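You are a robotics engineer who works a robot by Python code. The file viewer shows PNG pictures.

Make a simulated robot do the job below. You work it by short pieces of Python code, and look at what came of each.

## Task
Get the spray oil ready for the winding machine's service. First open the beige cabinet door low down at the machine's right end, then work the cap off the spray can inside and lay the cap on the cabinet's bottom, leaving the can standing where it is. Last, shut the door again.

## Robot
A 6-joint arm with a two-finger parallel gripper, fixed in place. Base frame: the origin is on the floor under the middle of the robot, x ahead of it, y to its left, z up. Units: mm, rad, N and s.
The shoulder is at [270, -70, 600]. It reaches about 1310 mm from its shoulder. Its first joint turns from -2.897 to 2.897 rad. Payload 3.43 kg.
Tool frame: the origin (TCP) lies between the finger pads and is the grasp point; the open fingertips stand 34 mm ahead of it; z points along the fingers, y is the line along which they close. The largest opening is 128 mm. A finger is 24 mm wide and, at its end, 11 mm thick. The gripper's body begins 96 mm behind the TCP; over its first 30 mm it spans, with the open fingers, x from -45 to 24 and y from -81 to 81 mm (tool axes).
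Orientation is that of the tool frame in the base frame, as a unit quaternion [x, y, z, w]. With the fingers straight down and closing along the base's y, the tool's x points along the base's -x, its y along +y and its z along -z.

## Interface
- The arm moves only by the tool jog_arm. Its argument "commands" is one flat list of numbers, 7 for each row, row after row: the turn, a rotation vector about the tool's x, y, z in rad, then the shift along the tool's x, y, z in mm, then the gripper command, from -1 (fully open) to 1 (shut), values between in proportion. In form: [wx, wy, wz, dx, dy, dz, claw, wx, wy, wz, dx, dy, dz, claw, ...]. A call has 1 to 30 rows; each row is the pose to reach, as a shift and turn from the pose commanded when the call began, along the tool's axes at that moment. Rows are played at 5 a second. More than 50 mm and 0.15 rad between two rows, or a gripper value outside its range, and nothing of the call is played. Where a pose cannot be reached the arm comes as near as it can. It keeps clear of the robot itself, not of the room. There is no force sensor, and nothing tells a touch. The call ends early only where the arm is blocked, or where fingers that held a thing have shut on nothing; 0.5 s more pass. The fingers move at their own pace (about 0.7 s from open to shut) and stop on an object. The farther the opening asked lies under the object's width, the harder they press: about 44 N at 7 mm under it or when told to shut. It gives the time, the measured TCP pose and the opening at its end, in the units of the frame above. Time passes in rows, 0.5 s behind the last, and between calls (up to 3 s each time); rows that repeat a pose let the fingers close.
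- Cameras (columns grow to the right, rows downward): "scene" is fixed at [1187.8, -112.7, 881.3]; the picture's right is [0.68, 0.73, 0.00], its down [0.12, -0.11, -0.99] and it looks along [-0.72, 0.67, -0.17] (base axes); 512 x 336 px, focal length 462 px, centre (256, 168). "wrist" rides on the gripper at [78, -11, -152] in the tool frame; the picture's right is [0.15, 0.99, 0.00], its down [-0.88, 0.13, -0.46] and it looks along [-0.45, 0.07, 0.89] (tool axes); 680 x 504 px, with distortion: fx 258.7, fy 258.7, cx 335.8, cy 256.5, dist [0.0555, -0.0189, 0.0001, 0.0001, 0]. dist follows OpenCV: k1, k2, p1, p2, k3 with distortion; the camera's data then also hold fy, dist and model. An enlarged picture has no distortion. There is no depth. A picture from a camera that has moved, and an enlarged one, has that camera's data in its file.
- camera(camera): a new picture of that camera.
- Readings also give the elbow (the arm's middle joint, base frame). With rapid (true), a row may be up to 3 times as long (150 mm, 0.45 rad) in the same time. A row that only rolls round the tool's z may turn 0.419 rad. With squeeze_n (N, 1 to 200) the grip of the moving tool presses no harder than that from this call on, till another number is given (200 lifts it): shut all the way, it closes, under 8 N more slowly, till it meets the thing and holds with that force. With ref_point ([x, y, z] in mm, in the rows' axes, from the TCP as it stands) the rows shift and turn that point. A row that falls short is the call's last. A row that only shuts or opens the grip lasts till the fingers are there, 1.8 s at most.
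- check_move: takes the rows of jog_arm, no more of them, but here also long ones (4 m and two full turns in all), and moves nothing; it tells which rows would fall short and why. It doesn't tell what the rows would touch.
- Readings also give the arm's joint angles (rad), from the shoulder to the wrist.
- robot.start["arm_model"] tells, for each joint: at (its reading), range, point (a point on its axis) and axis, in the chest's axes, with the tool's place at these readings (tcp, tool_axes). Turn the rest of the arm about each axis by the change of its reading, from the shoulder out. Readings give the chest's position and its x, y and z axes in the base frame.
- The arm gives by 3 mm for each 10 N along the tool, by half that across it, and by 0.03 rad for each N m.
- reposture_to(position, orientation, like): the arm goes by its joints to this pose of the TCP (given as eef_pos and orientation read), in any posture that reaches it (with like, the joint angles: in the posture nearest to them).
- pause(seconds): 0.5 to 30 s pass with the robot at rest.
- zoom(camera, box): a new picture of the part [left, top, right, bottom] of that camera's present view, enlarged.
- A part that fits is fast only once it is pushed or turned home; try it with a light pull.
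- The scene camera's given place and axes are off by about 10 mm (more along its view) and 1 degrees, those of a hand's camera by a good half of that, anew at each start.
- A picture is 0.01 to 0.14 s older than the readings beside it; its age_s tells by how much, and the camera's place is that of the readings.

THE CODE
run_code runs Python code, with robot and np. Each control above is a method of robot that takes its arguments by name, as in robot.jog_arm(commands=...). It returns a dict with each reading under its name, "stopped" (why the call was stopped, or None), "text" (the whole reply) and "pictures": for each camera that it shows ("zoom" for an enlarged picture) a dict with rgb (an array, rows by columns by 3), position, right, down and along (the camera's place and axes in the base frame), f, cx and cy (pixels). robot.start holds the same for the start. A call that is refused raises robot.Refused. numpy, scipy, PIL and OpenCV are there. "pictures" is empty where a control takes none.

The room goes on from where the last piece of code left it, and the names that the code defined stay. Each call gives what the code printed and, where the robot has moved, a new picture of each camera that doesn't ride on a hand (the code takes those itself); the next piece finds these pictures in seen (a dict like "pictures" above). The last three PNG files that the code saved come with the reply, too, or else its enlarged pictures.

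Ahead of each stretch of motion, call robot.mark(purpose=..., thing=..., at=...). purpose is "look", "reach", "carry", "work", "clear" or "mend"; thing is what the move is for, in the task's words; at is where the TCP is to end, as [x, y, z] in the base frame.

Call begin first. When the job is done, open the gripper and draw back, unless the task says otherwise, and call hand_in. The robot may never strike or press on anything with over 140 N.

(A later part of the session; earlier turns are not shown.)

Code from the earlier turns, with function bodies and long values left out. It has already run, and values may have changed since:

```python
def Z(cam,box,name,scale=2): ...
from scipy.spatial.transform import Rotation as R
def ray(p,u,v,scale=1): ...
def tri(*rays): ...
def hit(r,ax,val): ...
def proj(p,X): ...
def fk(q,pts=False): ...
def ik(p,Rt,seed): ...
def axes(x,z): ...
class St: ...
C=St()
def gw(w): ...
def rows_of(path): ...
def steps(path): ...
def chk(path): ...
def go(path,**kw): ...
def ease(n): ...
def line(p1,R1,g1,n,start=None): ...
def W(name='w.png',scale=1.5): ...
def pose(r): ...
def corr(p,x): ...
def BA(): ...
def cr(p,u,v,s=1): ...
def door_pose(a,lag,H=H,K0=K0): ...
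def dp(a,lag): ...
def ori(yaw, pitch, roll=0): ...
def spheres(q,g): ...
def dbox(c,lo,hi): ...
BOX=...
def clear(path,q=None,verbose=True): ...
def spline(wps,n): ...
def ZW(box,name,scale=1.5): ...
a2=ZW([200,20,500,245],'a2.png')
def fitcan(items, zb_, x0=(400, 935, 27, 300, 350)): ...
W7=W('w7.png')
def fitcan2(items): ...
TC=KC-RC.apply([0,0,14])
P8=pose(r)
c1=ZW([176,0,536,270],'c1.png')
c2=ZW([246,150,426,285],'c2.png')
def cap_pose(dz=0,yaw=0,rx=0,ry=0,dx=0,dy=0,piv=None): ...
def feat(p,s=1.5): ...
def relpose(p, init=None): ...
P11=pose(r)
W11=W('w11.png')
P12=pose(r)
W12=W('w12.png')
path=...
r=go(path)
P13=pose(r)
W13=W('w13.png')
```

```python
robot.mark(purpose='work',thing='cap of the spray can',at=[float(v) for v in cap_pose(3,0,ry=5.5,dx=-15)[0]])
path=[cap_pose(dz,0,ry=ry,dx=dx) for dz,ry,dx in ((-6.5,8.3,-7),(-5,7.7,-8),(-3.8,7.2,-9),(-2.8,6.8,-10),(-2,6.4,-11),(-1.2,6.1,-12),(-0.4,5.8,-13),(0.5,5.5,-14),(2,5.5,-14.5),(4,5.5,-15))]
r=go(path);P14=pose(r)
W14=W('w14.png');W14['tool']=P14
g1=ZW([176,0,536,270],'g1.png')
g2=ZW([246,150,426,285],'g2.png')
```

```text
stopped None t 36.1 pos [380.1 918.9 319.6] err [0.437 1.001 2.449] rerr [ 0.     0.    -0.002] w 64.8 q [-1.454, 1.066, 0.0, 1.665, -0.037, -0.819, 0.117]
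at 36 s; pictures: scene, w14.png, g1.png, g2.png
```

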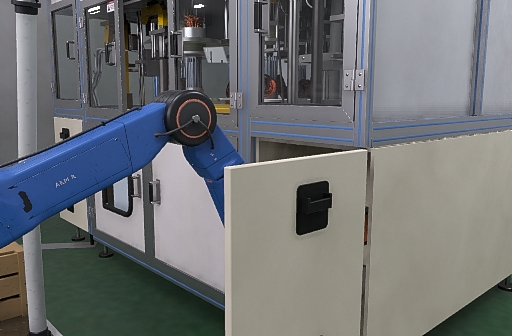

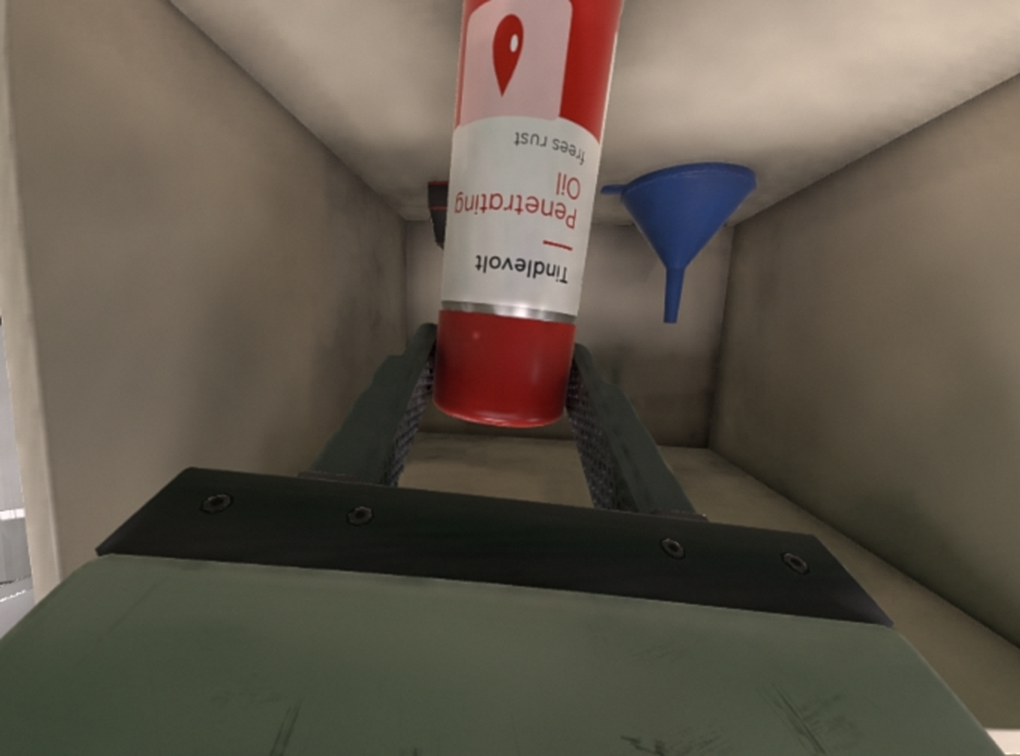

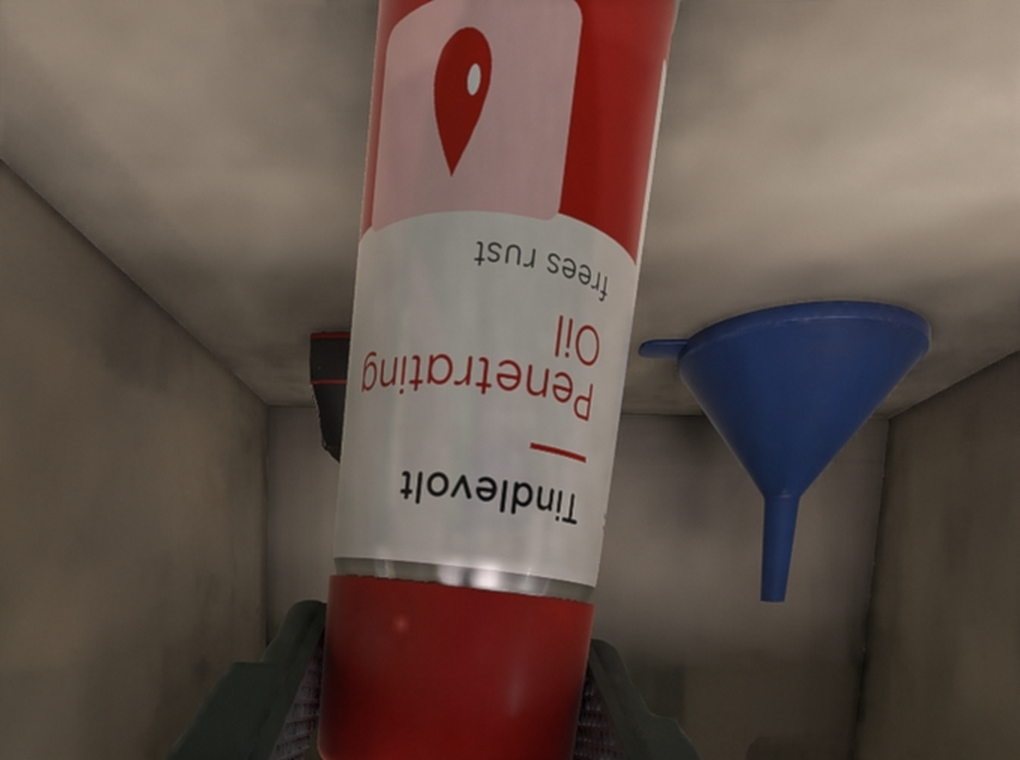

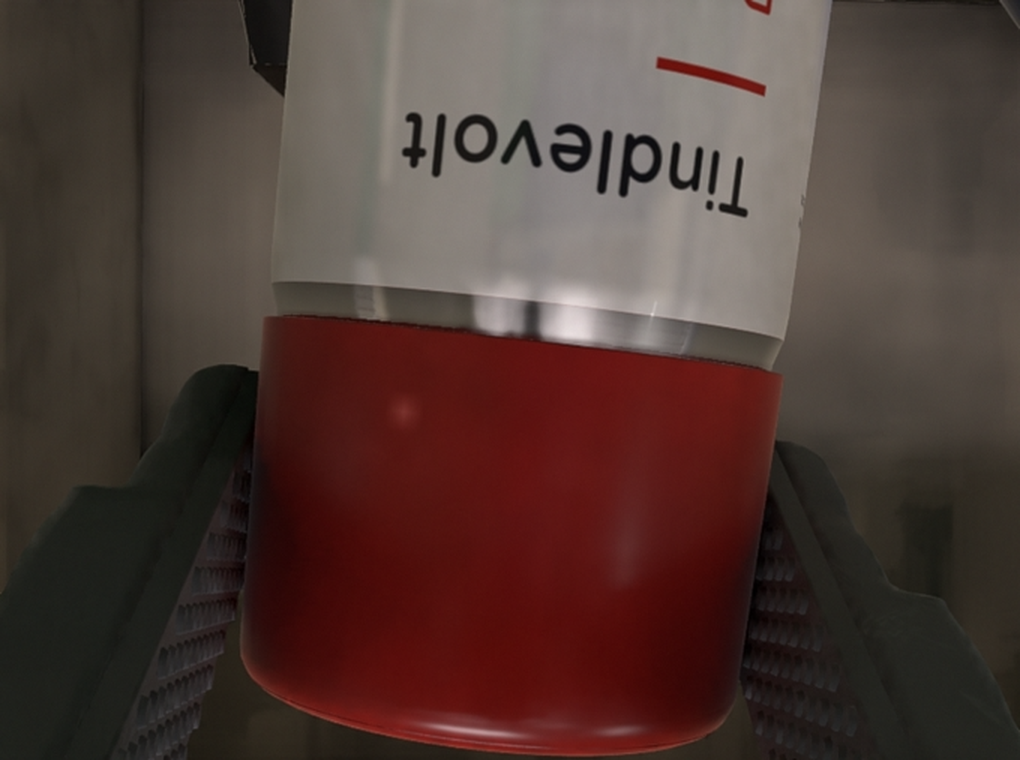

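```python
def cyl_hit(r_,c,rad):
    o,d=r_;e=o[:2]-c;a=d[:2]@d[:2];b=e@d[:2];cc=e@e-rad*rad
    return o+d*(-b-np.sqrt(max(b*b-a*cc,0)))/a
def axis_from_sides(p,L,Rr,rad,s=1.5):
    o,d1=cr(p,*L,s);_,d2=cr(p,*Rr,s);a=d1[:2]/np.linalg.norm(d1[:2]);b=d2[:2]/np.linalg.norm(d2[:2])
    m=(a+b)/np.linalg.norm(a+b);return o[:2]+m*rad/np.sin(np.arccos(a@b)/2)
print('can axis',axis_from_sides(c2,(284,245),(795,320),32),'cap axis',axis_from_sides(c2,(272,300),(789,372),32),axis_from_sides(c2,(240,610),(742,670),32))
k=P8[0]+P8[1].apply([0,0,14]);print('pad centre',k)
print('rim',cyl_hit(cr(c2,530,316,1.5),k[:2],32),'label top',cyl_hit(cr(c2,535,277,1.5),k[:2],32))
for nm,qq,cm in (('P8',[-1.447,1.07,0,1.663,-0.009,-0.812,0.002],cap_pose()),('P9',[-1.45,1.059,0,1.669,0.007,-0.812,-0.01],cap_pose(8)),('P10',[-1.438,1.07,0,1.663,-0.037,-0.815,0.065],cap_pose(-3,ry=5)),('P11',[-1.45,1.066,0,1.663,-0.002,-0.812,0.003],cap_pose(5)),('P12',[-1.372,1.086,0,1.634,-0.401,-0.843,0.161],cap_pose(-8.5,14)),('P13',[-1.438,1.082,0,1.656,-0.051,-0.843,0.122],cap_pose(-8.5,0,ry=9,dx=-6)),('P14',[-1.454,1.066,0,1.665,-0.037,-0.819,0.117],cap_pose(4,0,ry=5.5,dx=-15))):
    p,Rt=fk(np.array(qq));print(nm,p-cm[0],(Rt*cm[1].inv()).as_rotvec())
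```

```text
can axis [394.588 932.959] cap axis [394.614 930.244] [394.202 931.546]
pad centre [392.92  931.561 311.894]
rim [393.42  899.565 284.44 ] label top [393.478 899.566 280.44 ]
P8 [-0.024  1.081  6.563] [-0.001 -0.002  0.004]
P9 [-0.098  1.041  6.67 ] [ 0.003 -0.007 -0.003]
P10 [ 1.223  1.088 10.335] [-0.004 -0.041 -0.001]
P11 [-1.584  2.397  5.545] [0.003 0.002 0.   ]
P12 [ 0.116  2.649 14.123] [ 0.018 -0.006 -0.006]
P13 [ 2.681  3.392 14.021] [ 0.015 -0.064 -0.007]
P14 [0.081 1.611 7.336] [ 0.006 -0.001 -0.002]
at 36 s; pictures: none, as the robot has not moved
```

```python
def cp(w=None,**k):
    p,Rt,g=cap_pose(**k);return p,Rt,(1.0 if w is None else gw(w))
robot.mark(purpose='mend',thing='cap of the spray can',at=[float(v) for v in cap_pose(-31.5,dx=4)[0]])
path=[cp(dz=5,ry=4,dx=-7),cp(dz=4,ry=2.1,dx=3),cp(dz=0,ry=2.1,dx=4),cp(dz=-3,ry=2.1,dx=4),cp(76,dz=-3,ry=2.1,dx=4),
      cp(76,dz=-12,ry=1,dx=4.5),cp(76,dz=-25,dx=5),cp(76,dz=-31.5,dx=5),cp(dz=-31.5,dx=5)]
r=go(path);P15=pose(r)
W15=W('w15.png');W15['tool']=P15
h1=ZW([176,0,536,270],'h1.png')
h2=ZW([246,180,426,315],'h2.png')
```

```text
stopped None t 39.8 pos [395.4 916.7 285.8] err [-1.283  0.861  4.012] rerr [ 0.004 -0.001 -0.002] w 64.9 q [-1.443, 1.119, 0.0, 1.641, -0.005, -0.845, 0.0]
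at 40 s; pictures: scene, w15.png, h1.png, h2.png
```

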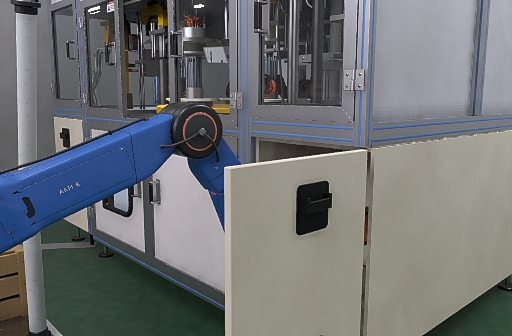

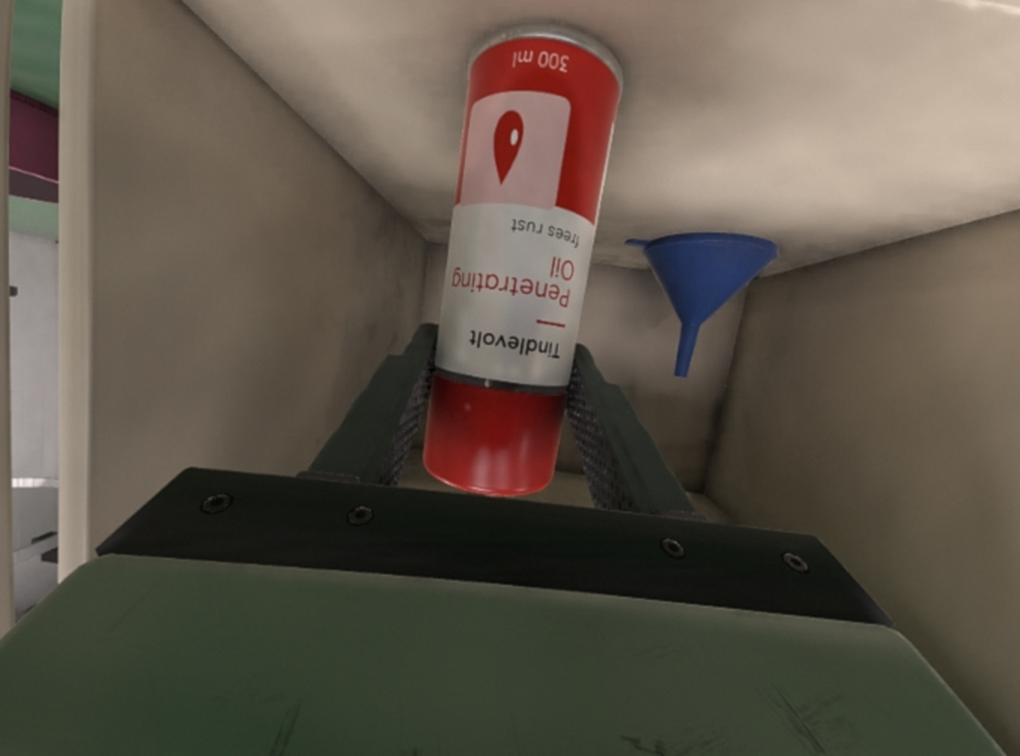

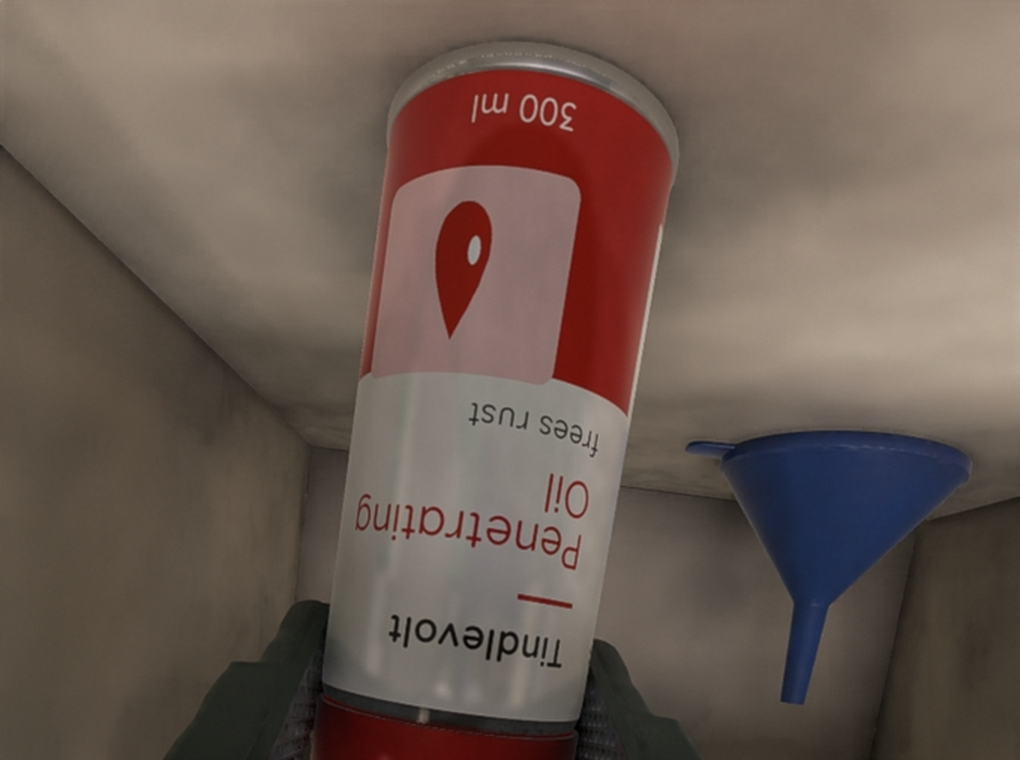

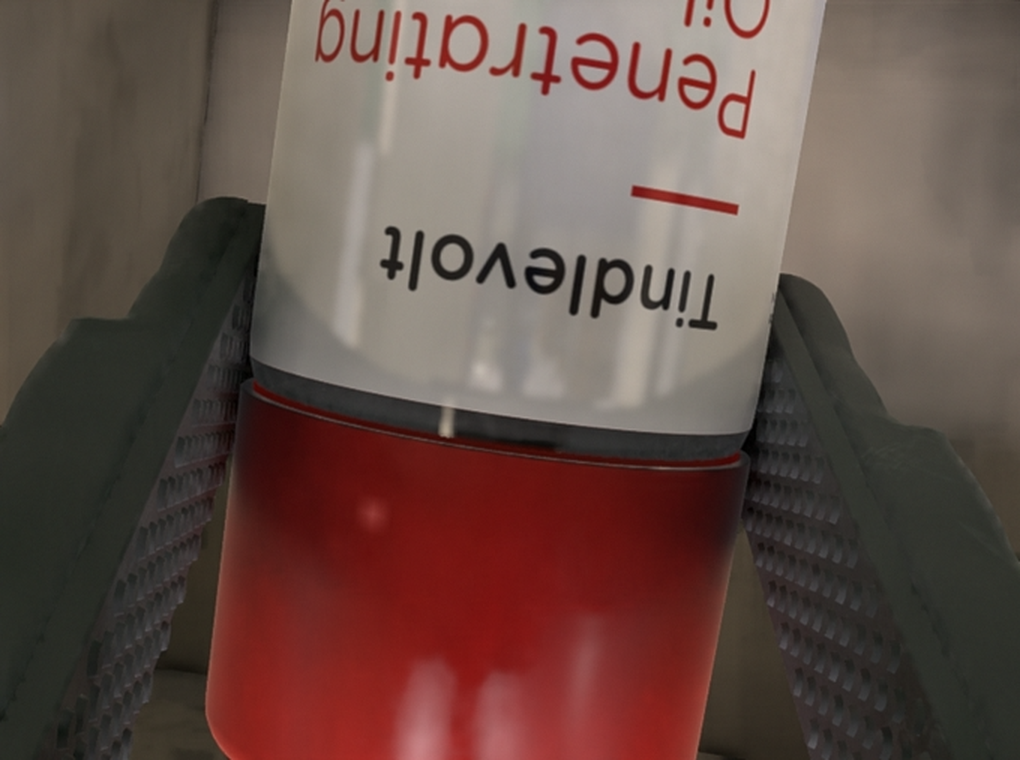

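```python
Z0=-31.5
robot.mark(purpose='work',thing='cap of the spray can',at=[float(v) for v in cap_pose(Z0-7.5,ry=9,dx=-1)[0]])
path=[cp(dz=Z0-4,ry=1,dx=4.5),cp(dz=Z0-6.5,ry=3,dx=3),cp(dz=Z0-7.5,ry=5.5,dx=1),cp(dz=Z0-7.5,ry=7.5,dx=-0.5),cp(dz=Z0-7.5,ry=9,dx=-2)]
r=go(path);P16=pose(r)
W16=W('w16.png');W16['tool']=P16
i1=ZW([176,0,536,270],'i1.png')
i2=ZW([246,180,426,315],'i2.png')
```

```text
stopped None t 41.1 pos [396.4 917.9 286. ] err [ 2.04   1.78  12.078] rerr [ 0.007 -0.062 -0.007] w 64.9 q [-1.433, 1.126, 0.0, 1.637, -0.056, -0.862, 0.124]
at 41 s; pictures: scene, w16.png, i1.png, i2.png
```

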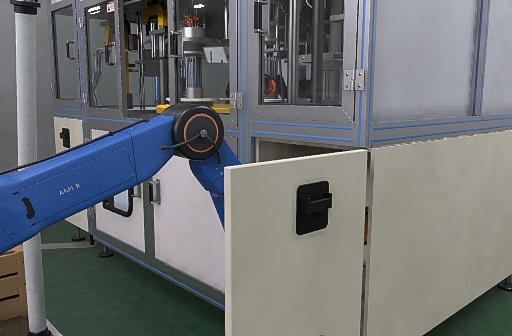

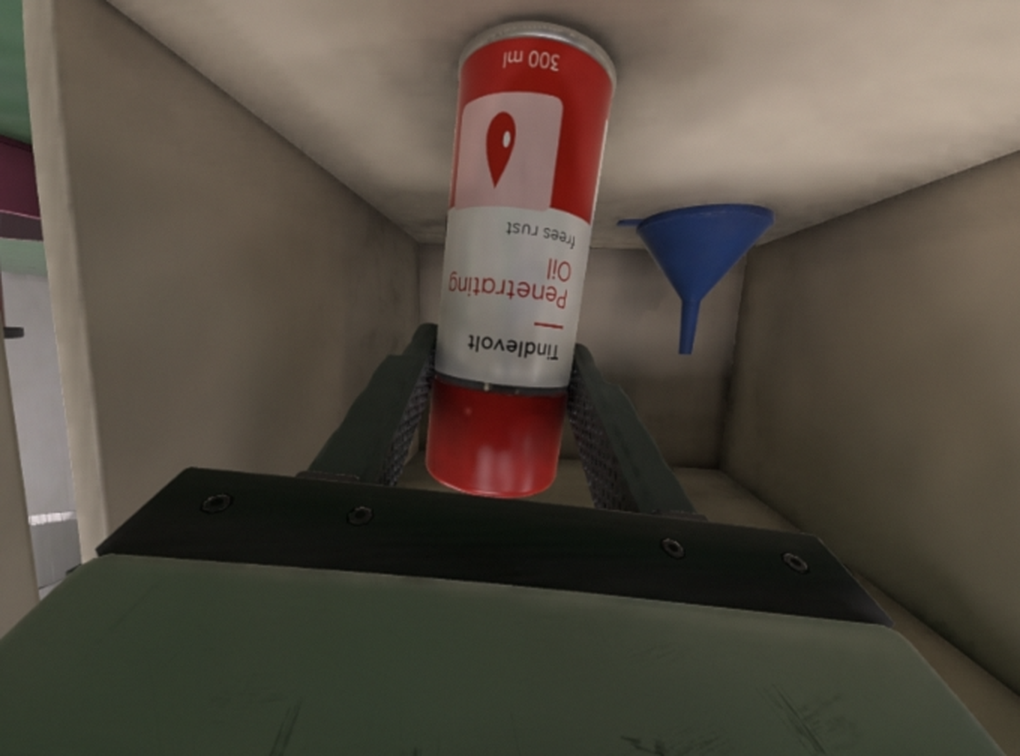

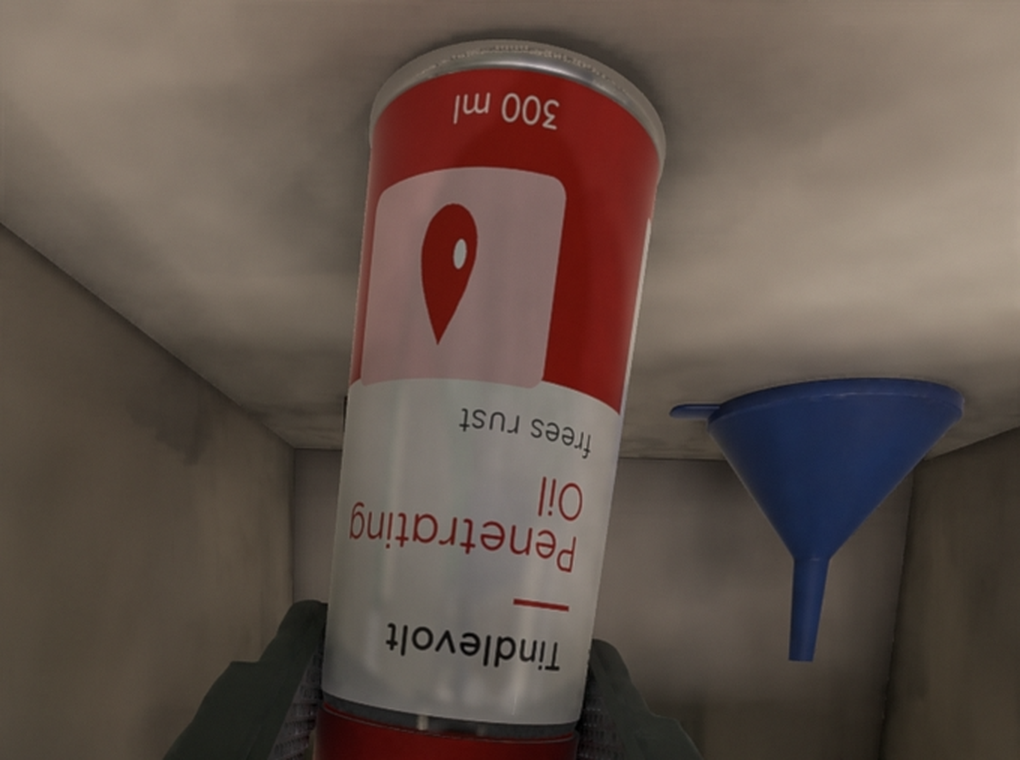

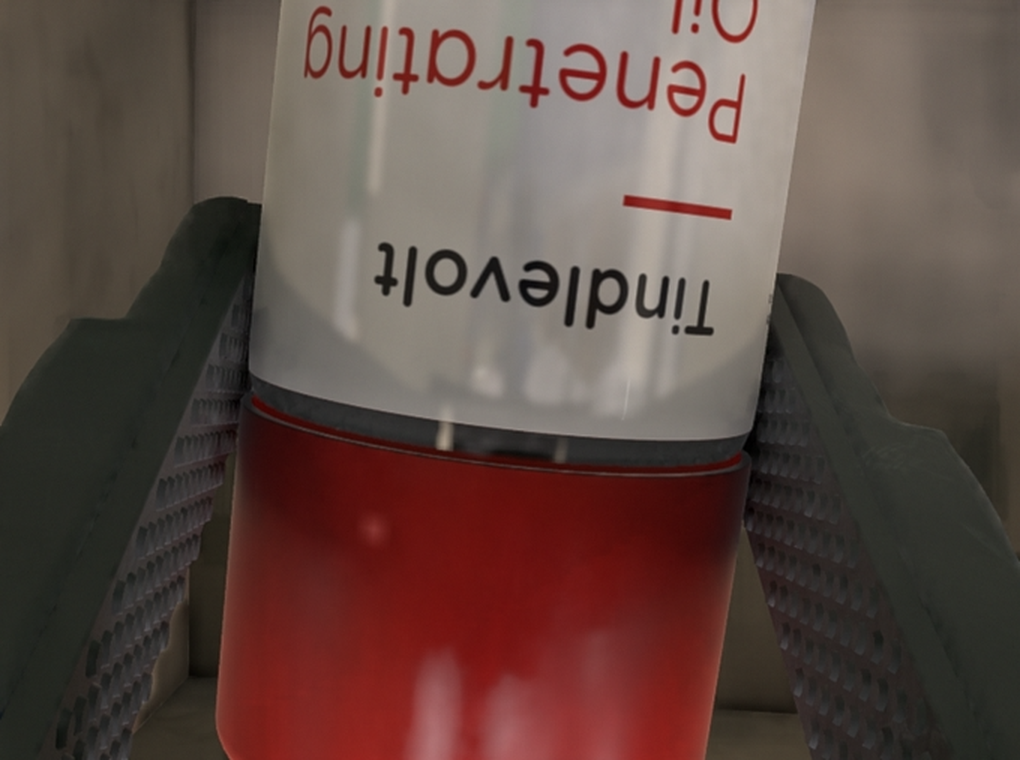

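```python
robot.mark(purpose='work',thing='cap of the spray can',at=[float(v) for v in cap_pose(Z0-11.5,ry=10,dx=-8)[0]])
path=[cp(dz=Z0-9,ry=9,dx=-3.5),cp(dz=Z0-10.5,ry=9.3,dx=-5),cp(dz=Z0-11.5,ry=9.7,dx=-6.5),cp(dz=Z0-11.5,ry=10.2,dx=-8.5)]
r=go(path);P17=pose(r)
W17=W('w17.png');W17['tool']=P17
j1=ZW([176,0,536,270],'j1.png')
j2=ZW([246,180,426,315],'j2.png')
```

```text
stopped None t 42.2 pos [391.8 918.1 282.3] err [ 3.282  1.273 12.483] rerr [ 0.012 -0.07  -0.008] w 66.1 q [-1.436, 1.131, 0.0, 1.634, -0.059, -0.869, 0.138]
at 42 s; pictures: scene, w17.png, j1.png, j2.png
```

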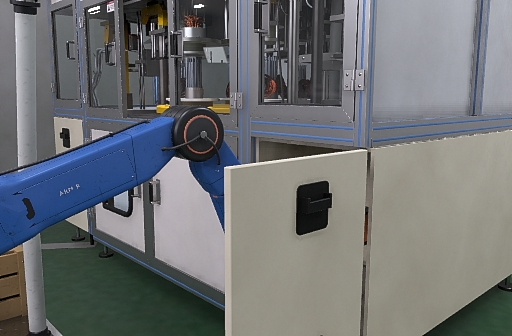

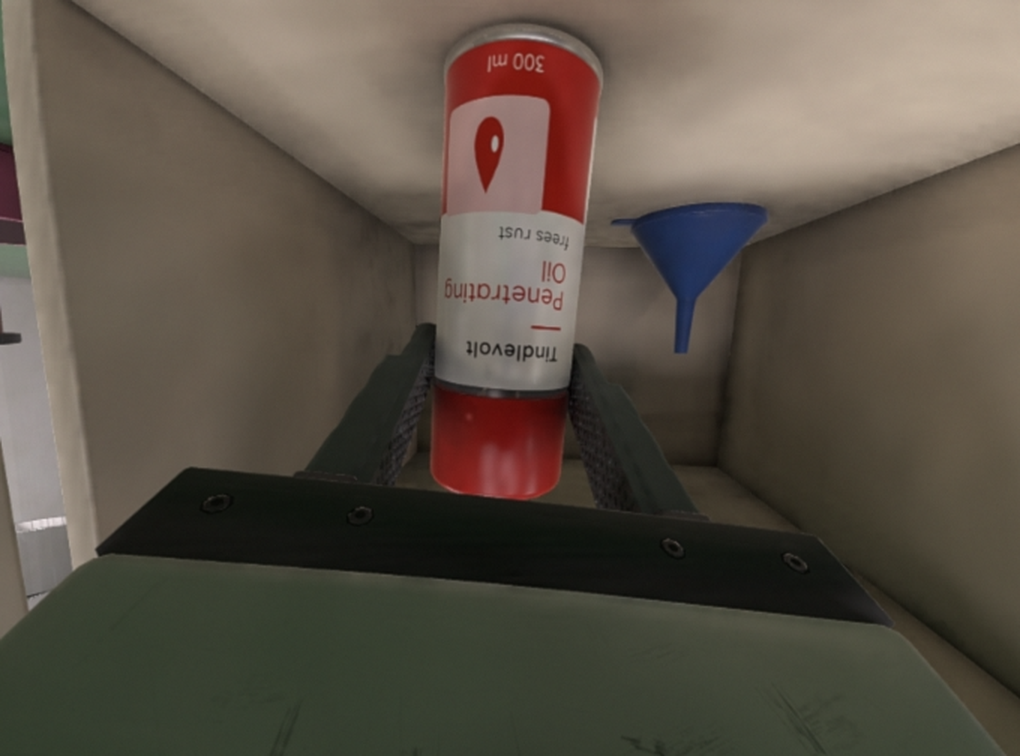

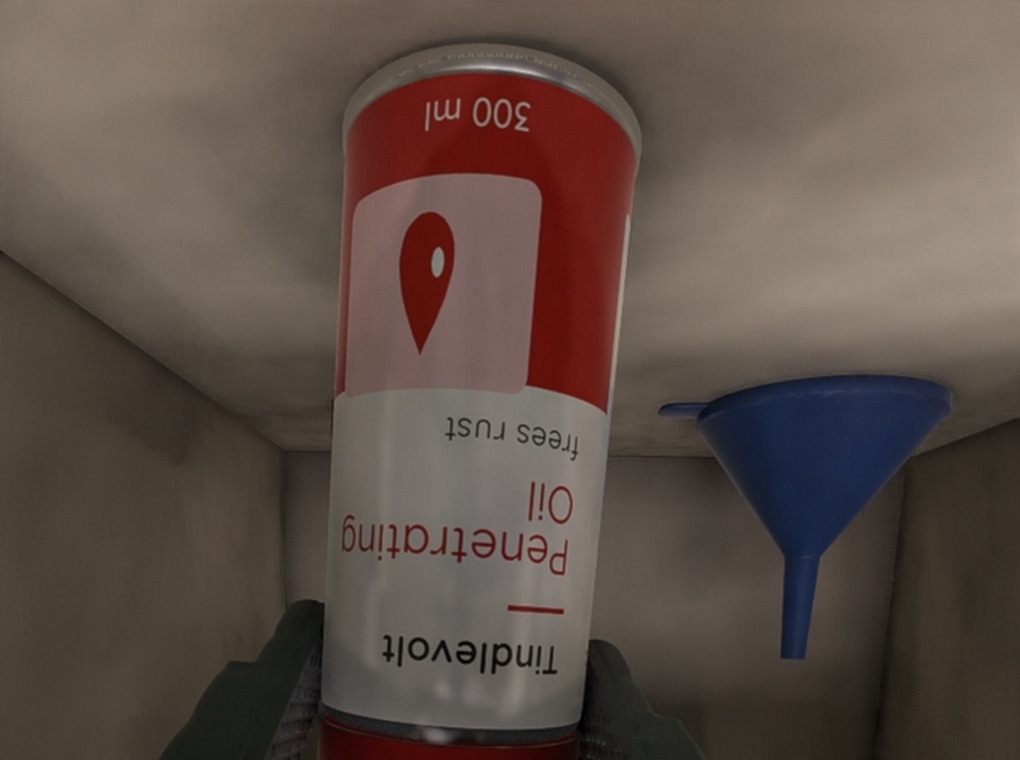

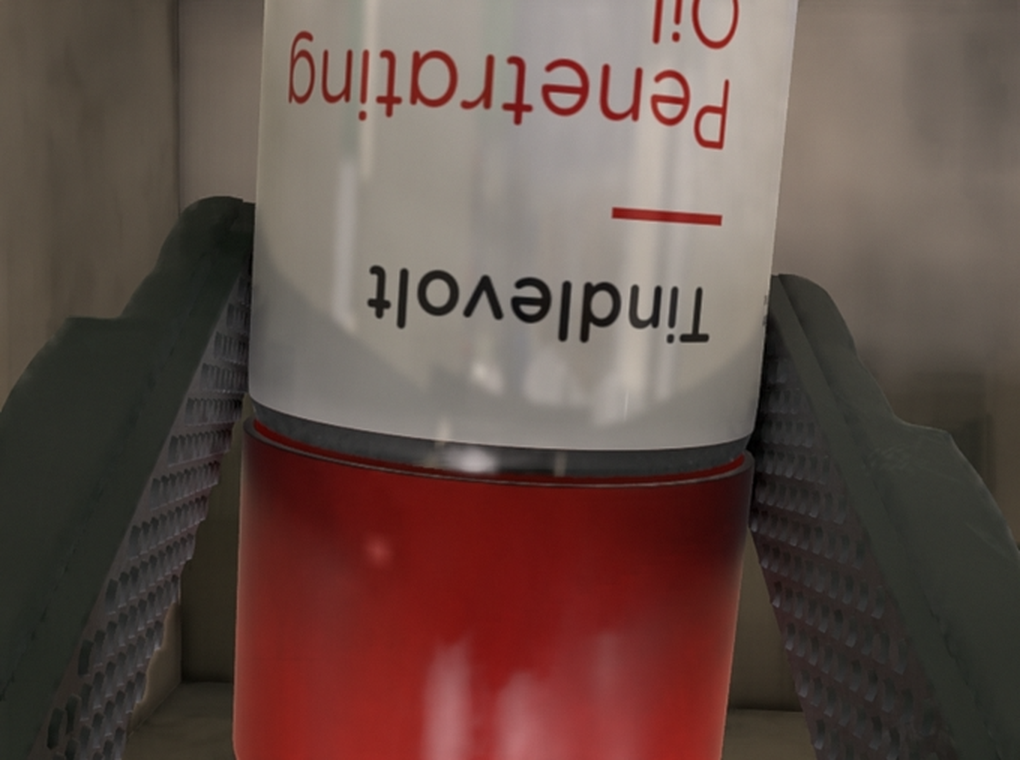

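```python
def kp(K,yaw,ry,w=None,pitch=20):
    Rt=R.from_euler('z',yaw,degrees=True)*R.from_euler('y',ry,degrees=True)*ori(0,pitch)
    return np.array(K,float)-Rt.apply([0,0,14]),Rt,(1.0 if w is None else gw(w))
Kc=C.p+C.R.apply([0,0,14]);print('cmd K',Kc,'meas K',P17[0]+P17[1].apply([0,0,14]),(kp(Kc,-6.9,10.2)[1].inv()*C.R).magnitude())
print('left back corner',tri(cr(a2,712,549,1.5),cr(c1,916,476,1.5),cr(W7,707,258,1.5)))
print('left floor line',hit(cr(W7,1015,121,1.5),2,156),hit(cr(a2,926,177,1.5),2,156))
BOX['left']=([-2000,848,100],[114,2000,760]);BOX['lwall']=([114,870,100],[128,2000,760])
ss=ease(9);Ka=np.array([393.5,929.5,280.5]);Kb=np.array([200,924,283.])
path=[kp([393,929.5,275],-6.9,6.5),kp(Ka,-6.9,6)]+[kp(Ka+(Kb-Ka)*s_,-6.9+10.9*s_,6+9.5*s_) for s_ in ss]
q=clear(path);clear([kp([185,924,281],4,16),kp([185,924,281],4,22)],q);print(steps(path))
```

```text
cmd K [389.257 929.989 265.105] meas K [392.958 931.31  277.811] 2.2887833992611187e-16
left back corner (array([ 123.865, 1278.439,  150.159]), [3.2, 1.6, 2.0])
left floor line [132.438 900.769 156.   ] [127.657 870.793 156.   ]
[392. 916. 280.] [-1.43  1.13  1.63 -0.07 -0.85  0.15] 0.0 41 ('body', 'door')
[392. 916. 285.] [-1.44  1.12  1.64 -0.07 -0.85  0.14] 0.0 41 ('body', 'door')
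[380. 916. 285.] [-1.45  1.12  1.64 -0.07 -0.85  0.15] 0.0 52 ('body', 'door')
[361. 915. 286.] [-1.46  1.12  1.65 -0.08 -0.86  0.17] 0.0 68 ('body', 'door')
[337. 915. 286.] [-1.48  1.12  1.66 -0.09 -0.86  0.2 ] 0.0 87 ('box', 'shelf')
[311. 914. 286.] [-1.51  1.12  1.66 -0.11 -0.87  0.23] 0.0 87 ('box', 'shelf')
[284. 913. 287.] [-1.53  1.12  1.67 -0.12 -0.87  0.26] 0.0 83 ('body', 'lwall')
[257. 912. 287.] [-1.56  1.12  1.67 -0.13 -0.88  0.29] 0.0 66 ('body', 'left')
[234. 912. 287.] [-1.58  1.12  1.67 -0.14 -0.88  0.31] 0.0 49 ('body', 'left')
[215. 911. 287.] [-1.6   1.12  1.67 -0.15 -0.88  0.33] 0.0 37 ('body', 'left')
[202. 911. 288.] [-1.61  1.12  1.67 -0.16 -0.88  0.35] 0.0 30 ('body', 'left')
[187. 911. 286.] [-1.63  1.12  1.66 -0.14 -0.88  0.35] 0.0 22 ('body', 'left')
[188. 911. 285.] [-1.62  1.13  1.66 -0.19 -0.9   0.48] 0.0 25 ('body', 'left')
(11, array([27.41 ,  0.065]))
at 42 s; pictures: none, as the robot has not moved
```

```python
robot.mark(purpose='mend',thing='cap of the spray can',at=[float(v) for v in cap_pose(-10,dx=-2)[0]])
path=[cp(dz=Z0-7,ry=7.5,dx=-6),cp(dz=Z0-3,ry=5,dx=-4.5),cp(76,dz=Z0-3,ry=5,dx=-4.5),cp(76,dz=-22,ry=2.5,dx=-3),cp(76,dz=-10,dx=-2),cp(dz=-10,dx=-2)]
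r=go(path)
k1=ZW([176,30,536,300],'k1.png')
if not r['stopped'] and 63<r['grip_width']<67:
    robot.mark(purpose='work',thing='cap of the spray can',at=[float(v) for v in cap_pose(0,dx=-2)[0]])
    r=go([cp(dz=-10+d,dx=-2) for d in (60,5,60,10)],rapid=True)
    k2=ZW([176,30,536,300],'k2.png')
```

```text
stopped None t 45.2 pos [390.1 918.3 306.4] err [0.366 1.62  3.112] rerr [ 0.    -0.003  0.001] w 64.1 q [-1.45, 1.086, 0.0, 1.656, 0.003, -0.824, -0.007]
stopped None t 46.5 pos [390.4 916.7 316. ] err [0.666 0.02  2.712] rerr [ 0.004 -0.004 -0.002] w 64.0 q [-1.45, 1.072, 0.0, 1.667, 0.003, -0.822, -0.007]
at 47 s; pictures: scene, k1.png, k2.png
```

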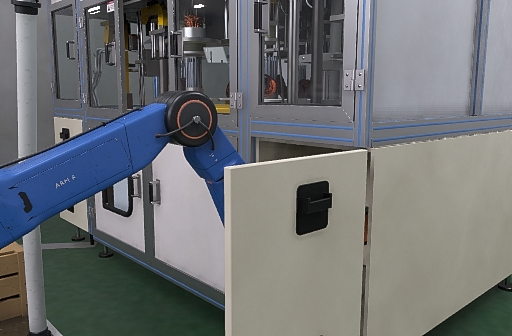

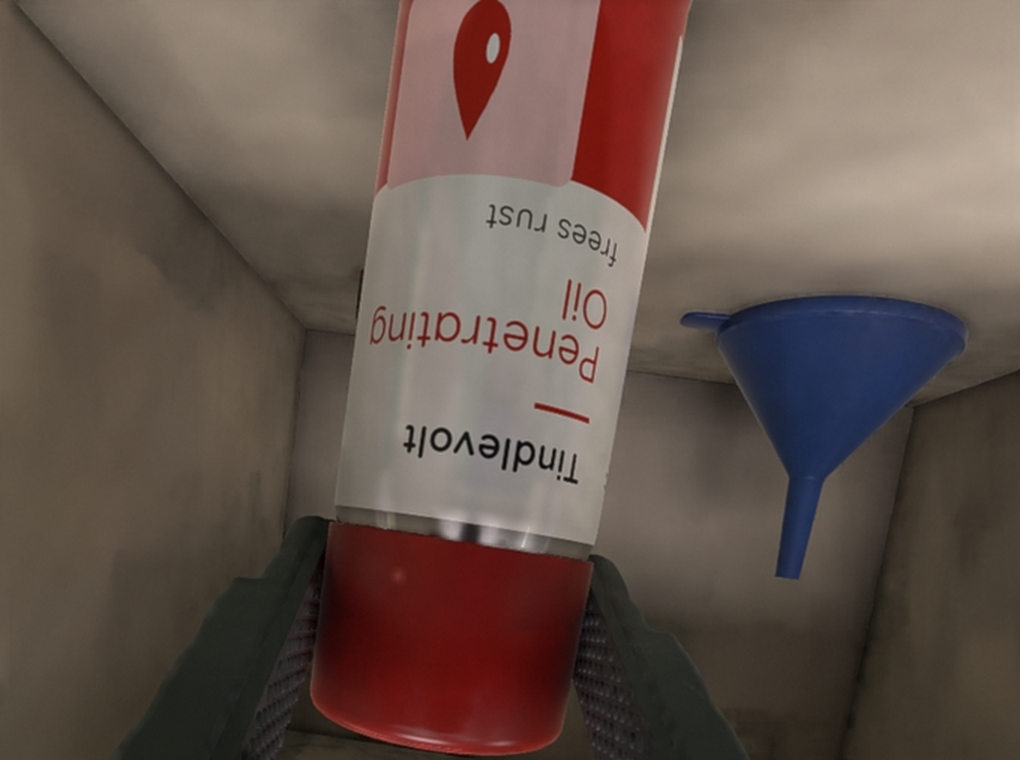

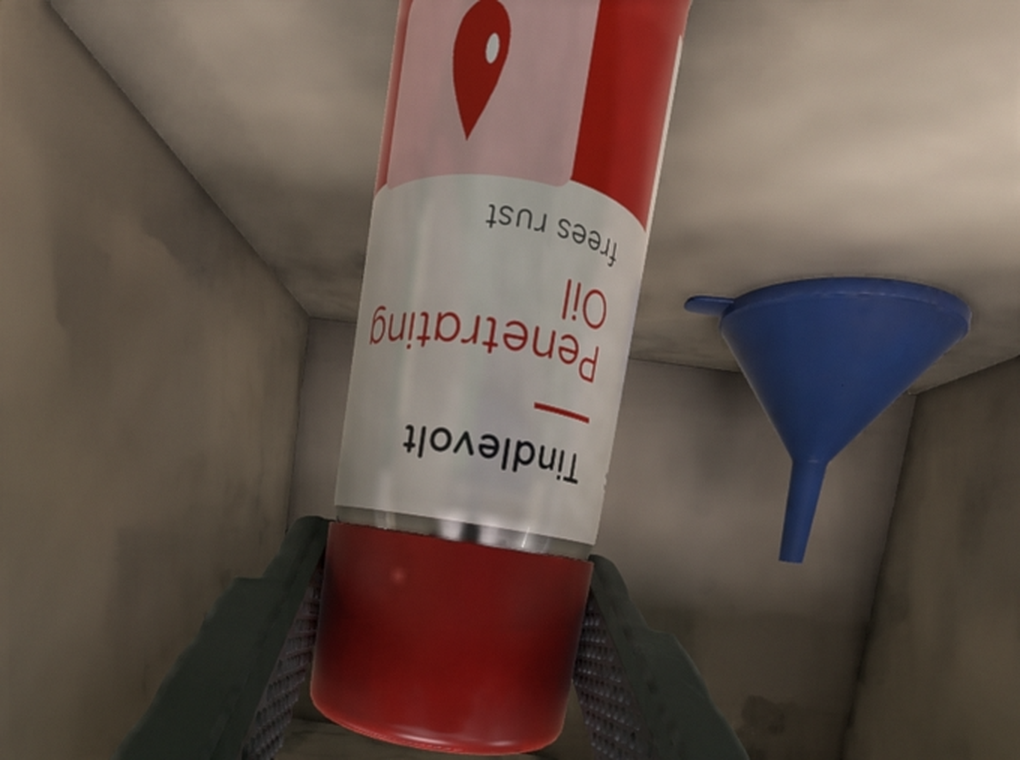

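```python
robot.mark(purpose='mend',thing='spray can',at=[float(v) for v in cap_pose(-32,dx=-2)[0]])
path=[cp(dz=-6,dx=-2),cp(dz=-10.5,dx=-2),cp(74,dz=-10.5,dx=-2),cp(74,dz=-23,dx=-2),cp(74,dz=-32,dx=-2),cp(dz=-32,dx=-2)]
r=go(path)
l2=ZW([246,180,426,315],'l2.png')
if not r['stopped'] and 63<r['grip_width']<67:
    Ka=C.p+C.R.apply([0,0,14])+[0,0,5];Kb=np.array([199,924,286.])
    robot.mark(purpose='carry',thing='spray can, to brace its foot on the cabinet wall',at=[201,911,291])
    path=[kp(Ka,-6.9,0)]+[kp(Ka+(Kb-Ka)*s_,-6.9+10.9*s_,12*s_) for s_ in ease(9)]
    r=go(path);P18=pose(r)
    W18=W('w18.png');W18['tool']=P18
    l1=ZW([290,0,590,225],'l1.png')
```

```text
stopped None t 49.4 pos [388.5 917.2 282.4] err [-1.234  0.52   1.112] rerr [-0.    -0.005  0.005] w 64.6 q [-1.452, 1.121, 0.0, 1.641, 0.005, -0.843, -0.01]
stopped None t 51.9 pos [200.6 910.6 296.1] err [-0.311 -0.346  5.416] rerr [ 0.005 -0.003  0.003] w 64.6 q [-1.62, 1.098, 0.0, 1.676, -0.119, -0.871, 0.262]
at 52 s; pictures: scene, l2.png, w18.png, l1.png
```

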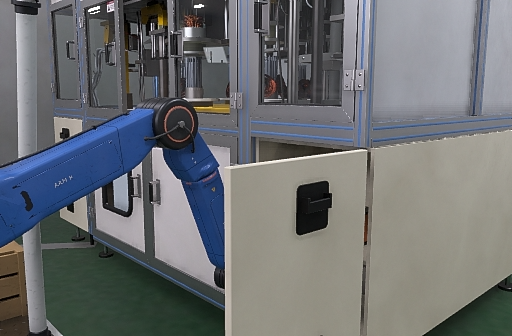

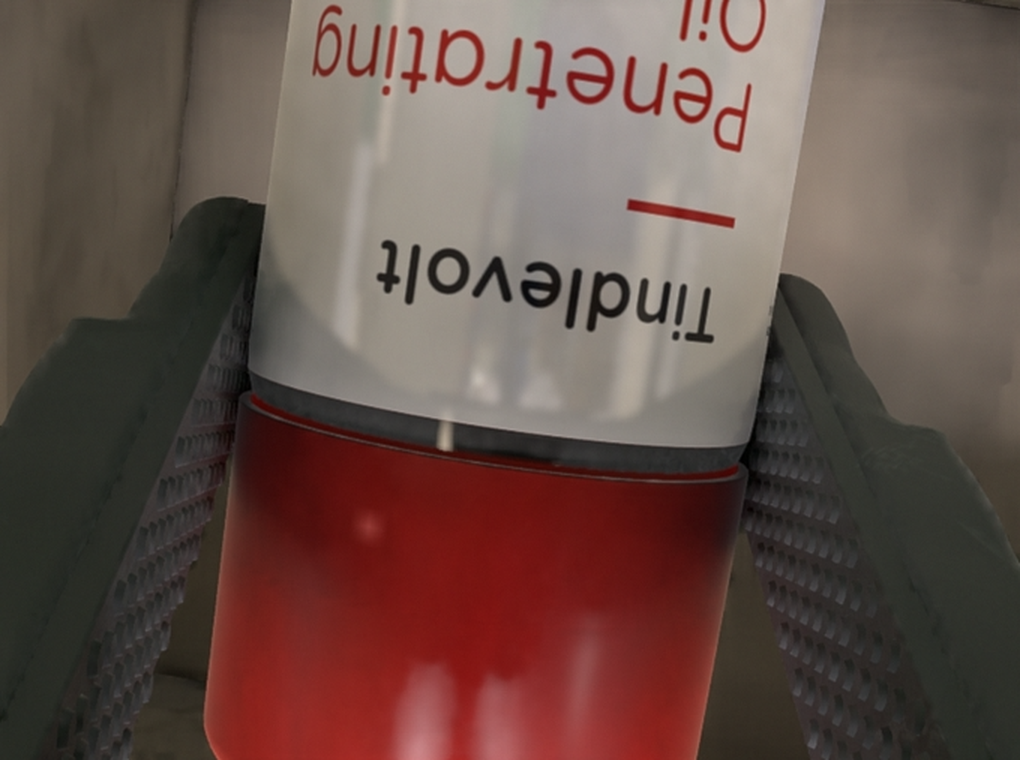

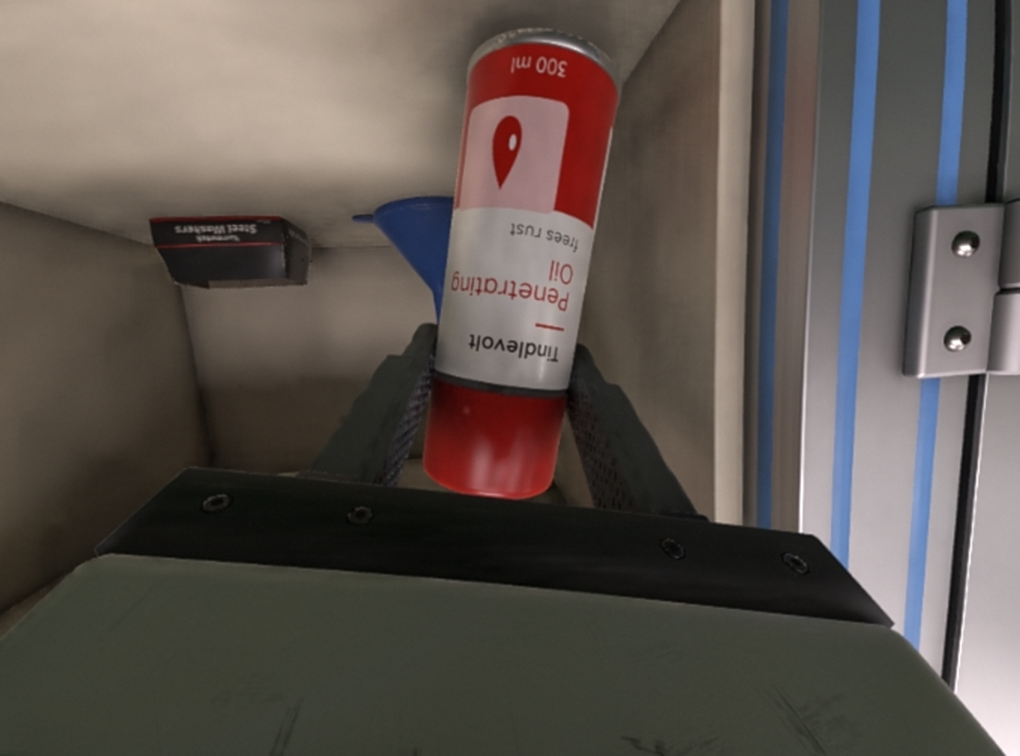

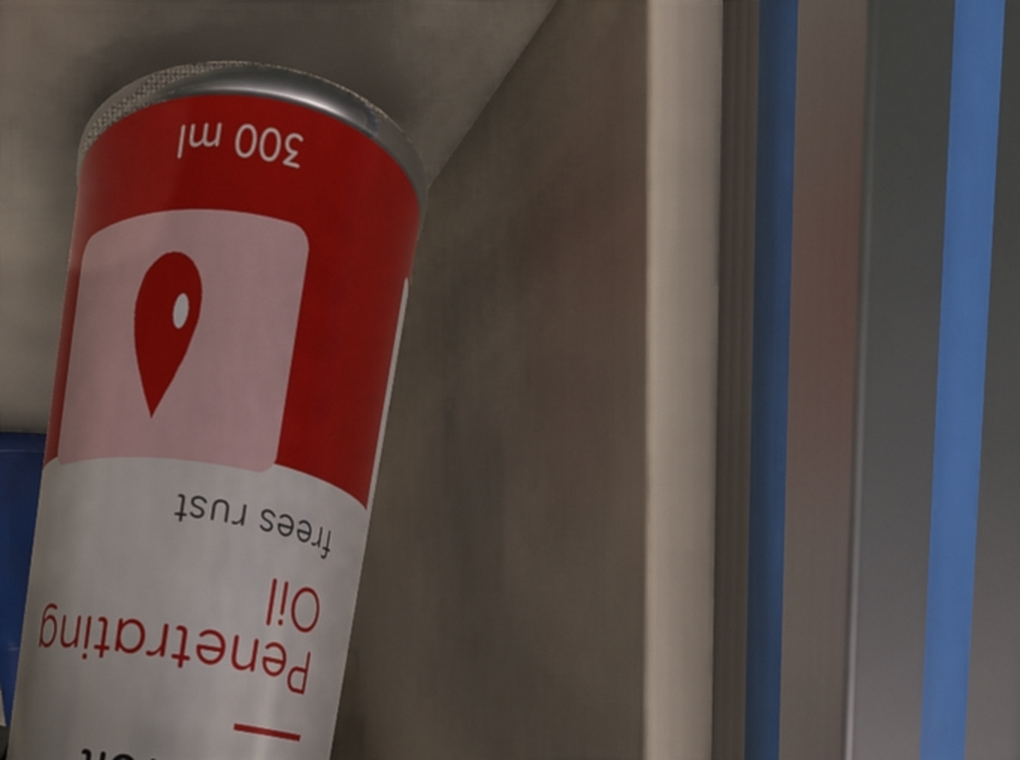

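```python
print('wall edge',hit(cr(l1,646,400,1.5),1,871),hit(cr(l1,648,20,1.5),1,871))
print('floor line',hit(cr(l1,552,3,1.5),2,156),hit(cr(l1,440,170,1.5),2,156))
K=P18[0]+P18[1].apply([0,0,14]);ax=R.from_euler('z',4,degrees=True).apply([np.sin(np.radians(12)),0,np.cos(np.radians(12))])
print('K',K,'foot centre',K-123*ax, 'fk',fk(np.array(r['joint angles']))[0]-C.p)
print('foot left edge',hit(cr(l1,427,195,1.5),1,922))
```

```text
wall edge [127.597 871.    224.97 ] [127.835 871.    174.348]
floor line [128.991 893.435 156.   ] [128.613 936.6   156.   ]
K [198.658 923.671 291.477] foot centre [173.147 921.887 171.165] fk [-1.495  0.519  8.91 ]
foot left edge [138.136 922.    168.918]
at 52 s; pictures: none, as the robot has not moved
```

```python
robot.mark(purpose='work',thing='cap of the spray can',at=[float(v) for v in kp([184,924,280],4,17.5)[0]])
path=[kp([193,924,283],4,12),kp([188,924,280.5],4,12),kp([186.5,924,280],4,13),kp([185.5,924,280],4,14.5),kp([184.7,924,280.3],4,16),kp([184,924,280.6],4,17.5)]
r=go(path);P19=pose(r)
W19=W('w19.png');W19['tool']=P19
m1=ZW([290,0,590,225],'m1.png')
m2=ZW([246,180,426,315],'m2.png')
```

```text
stopped None t 53.6 pos [189.7 912.6 288. ] err [3.346 1.623 2.833] rerr [ 0.005 -0.041 -0.006] w 64.7 q [-1.628, 1.112, 0.0, 1.665, -0.12, -0.878, 0.323]
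at 54 s; pictures: scene, w19.png, m1.png, m2.png
```

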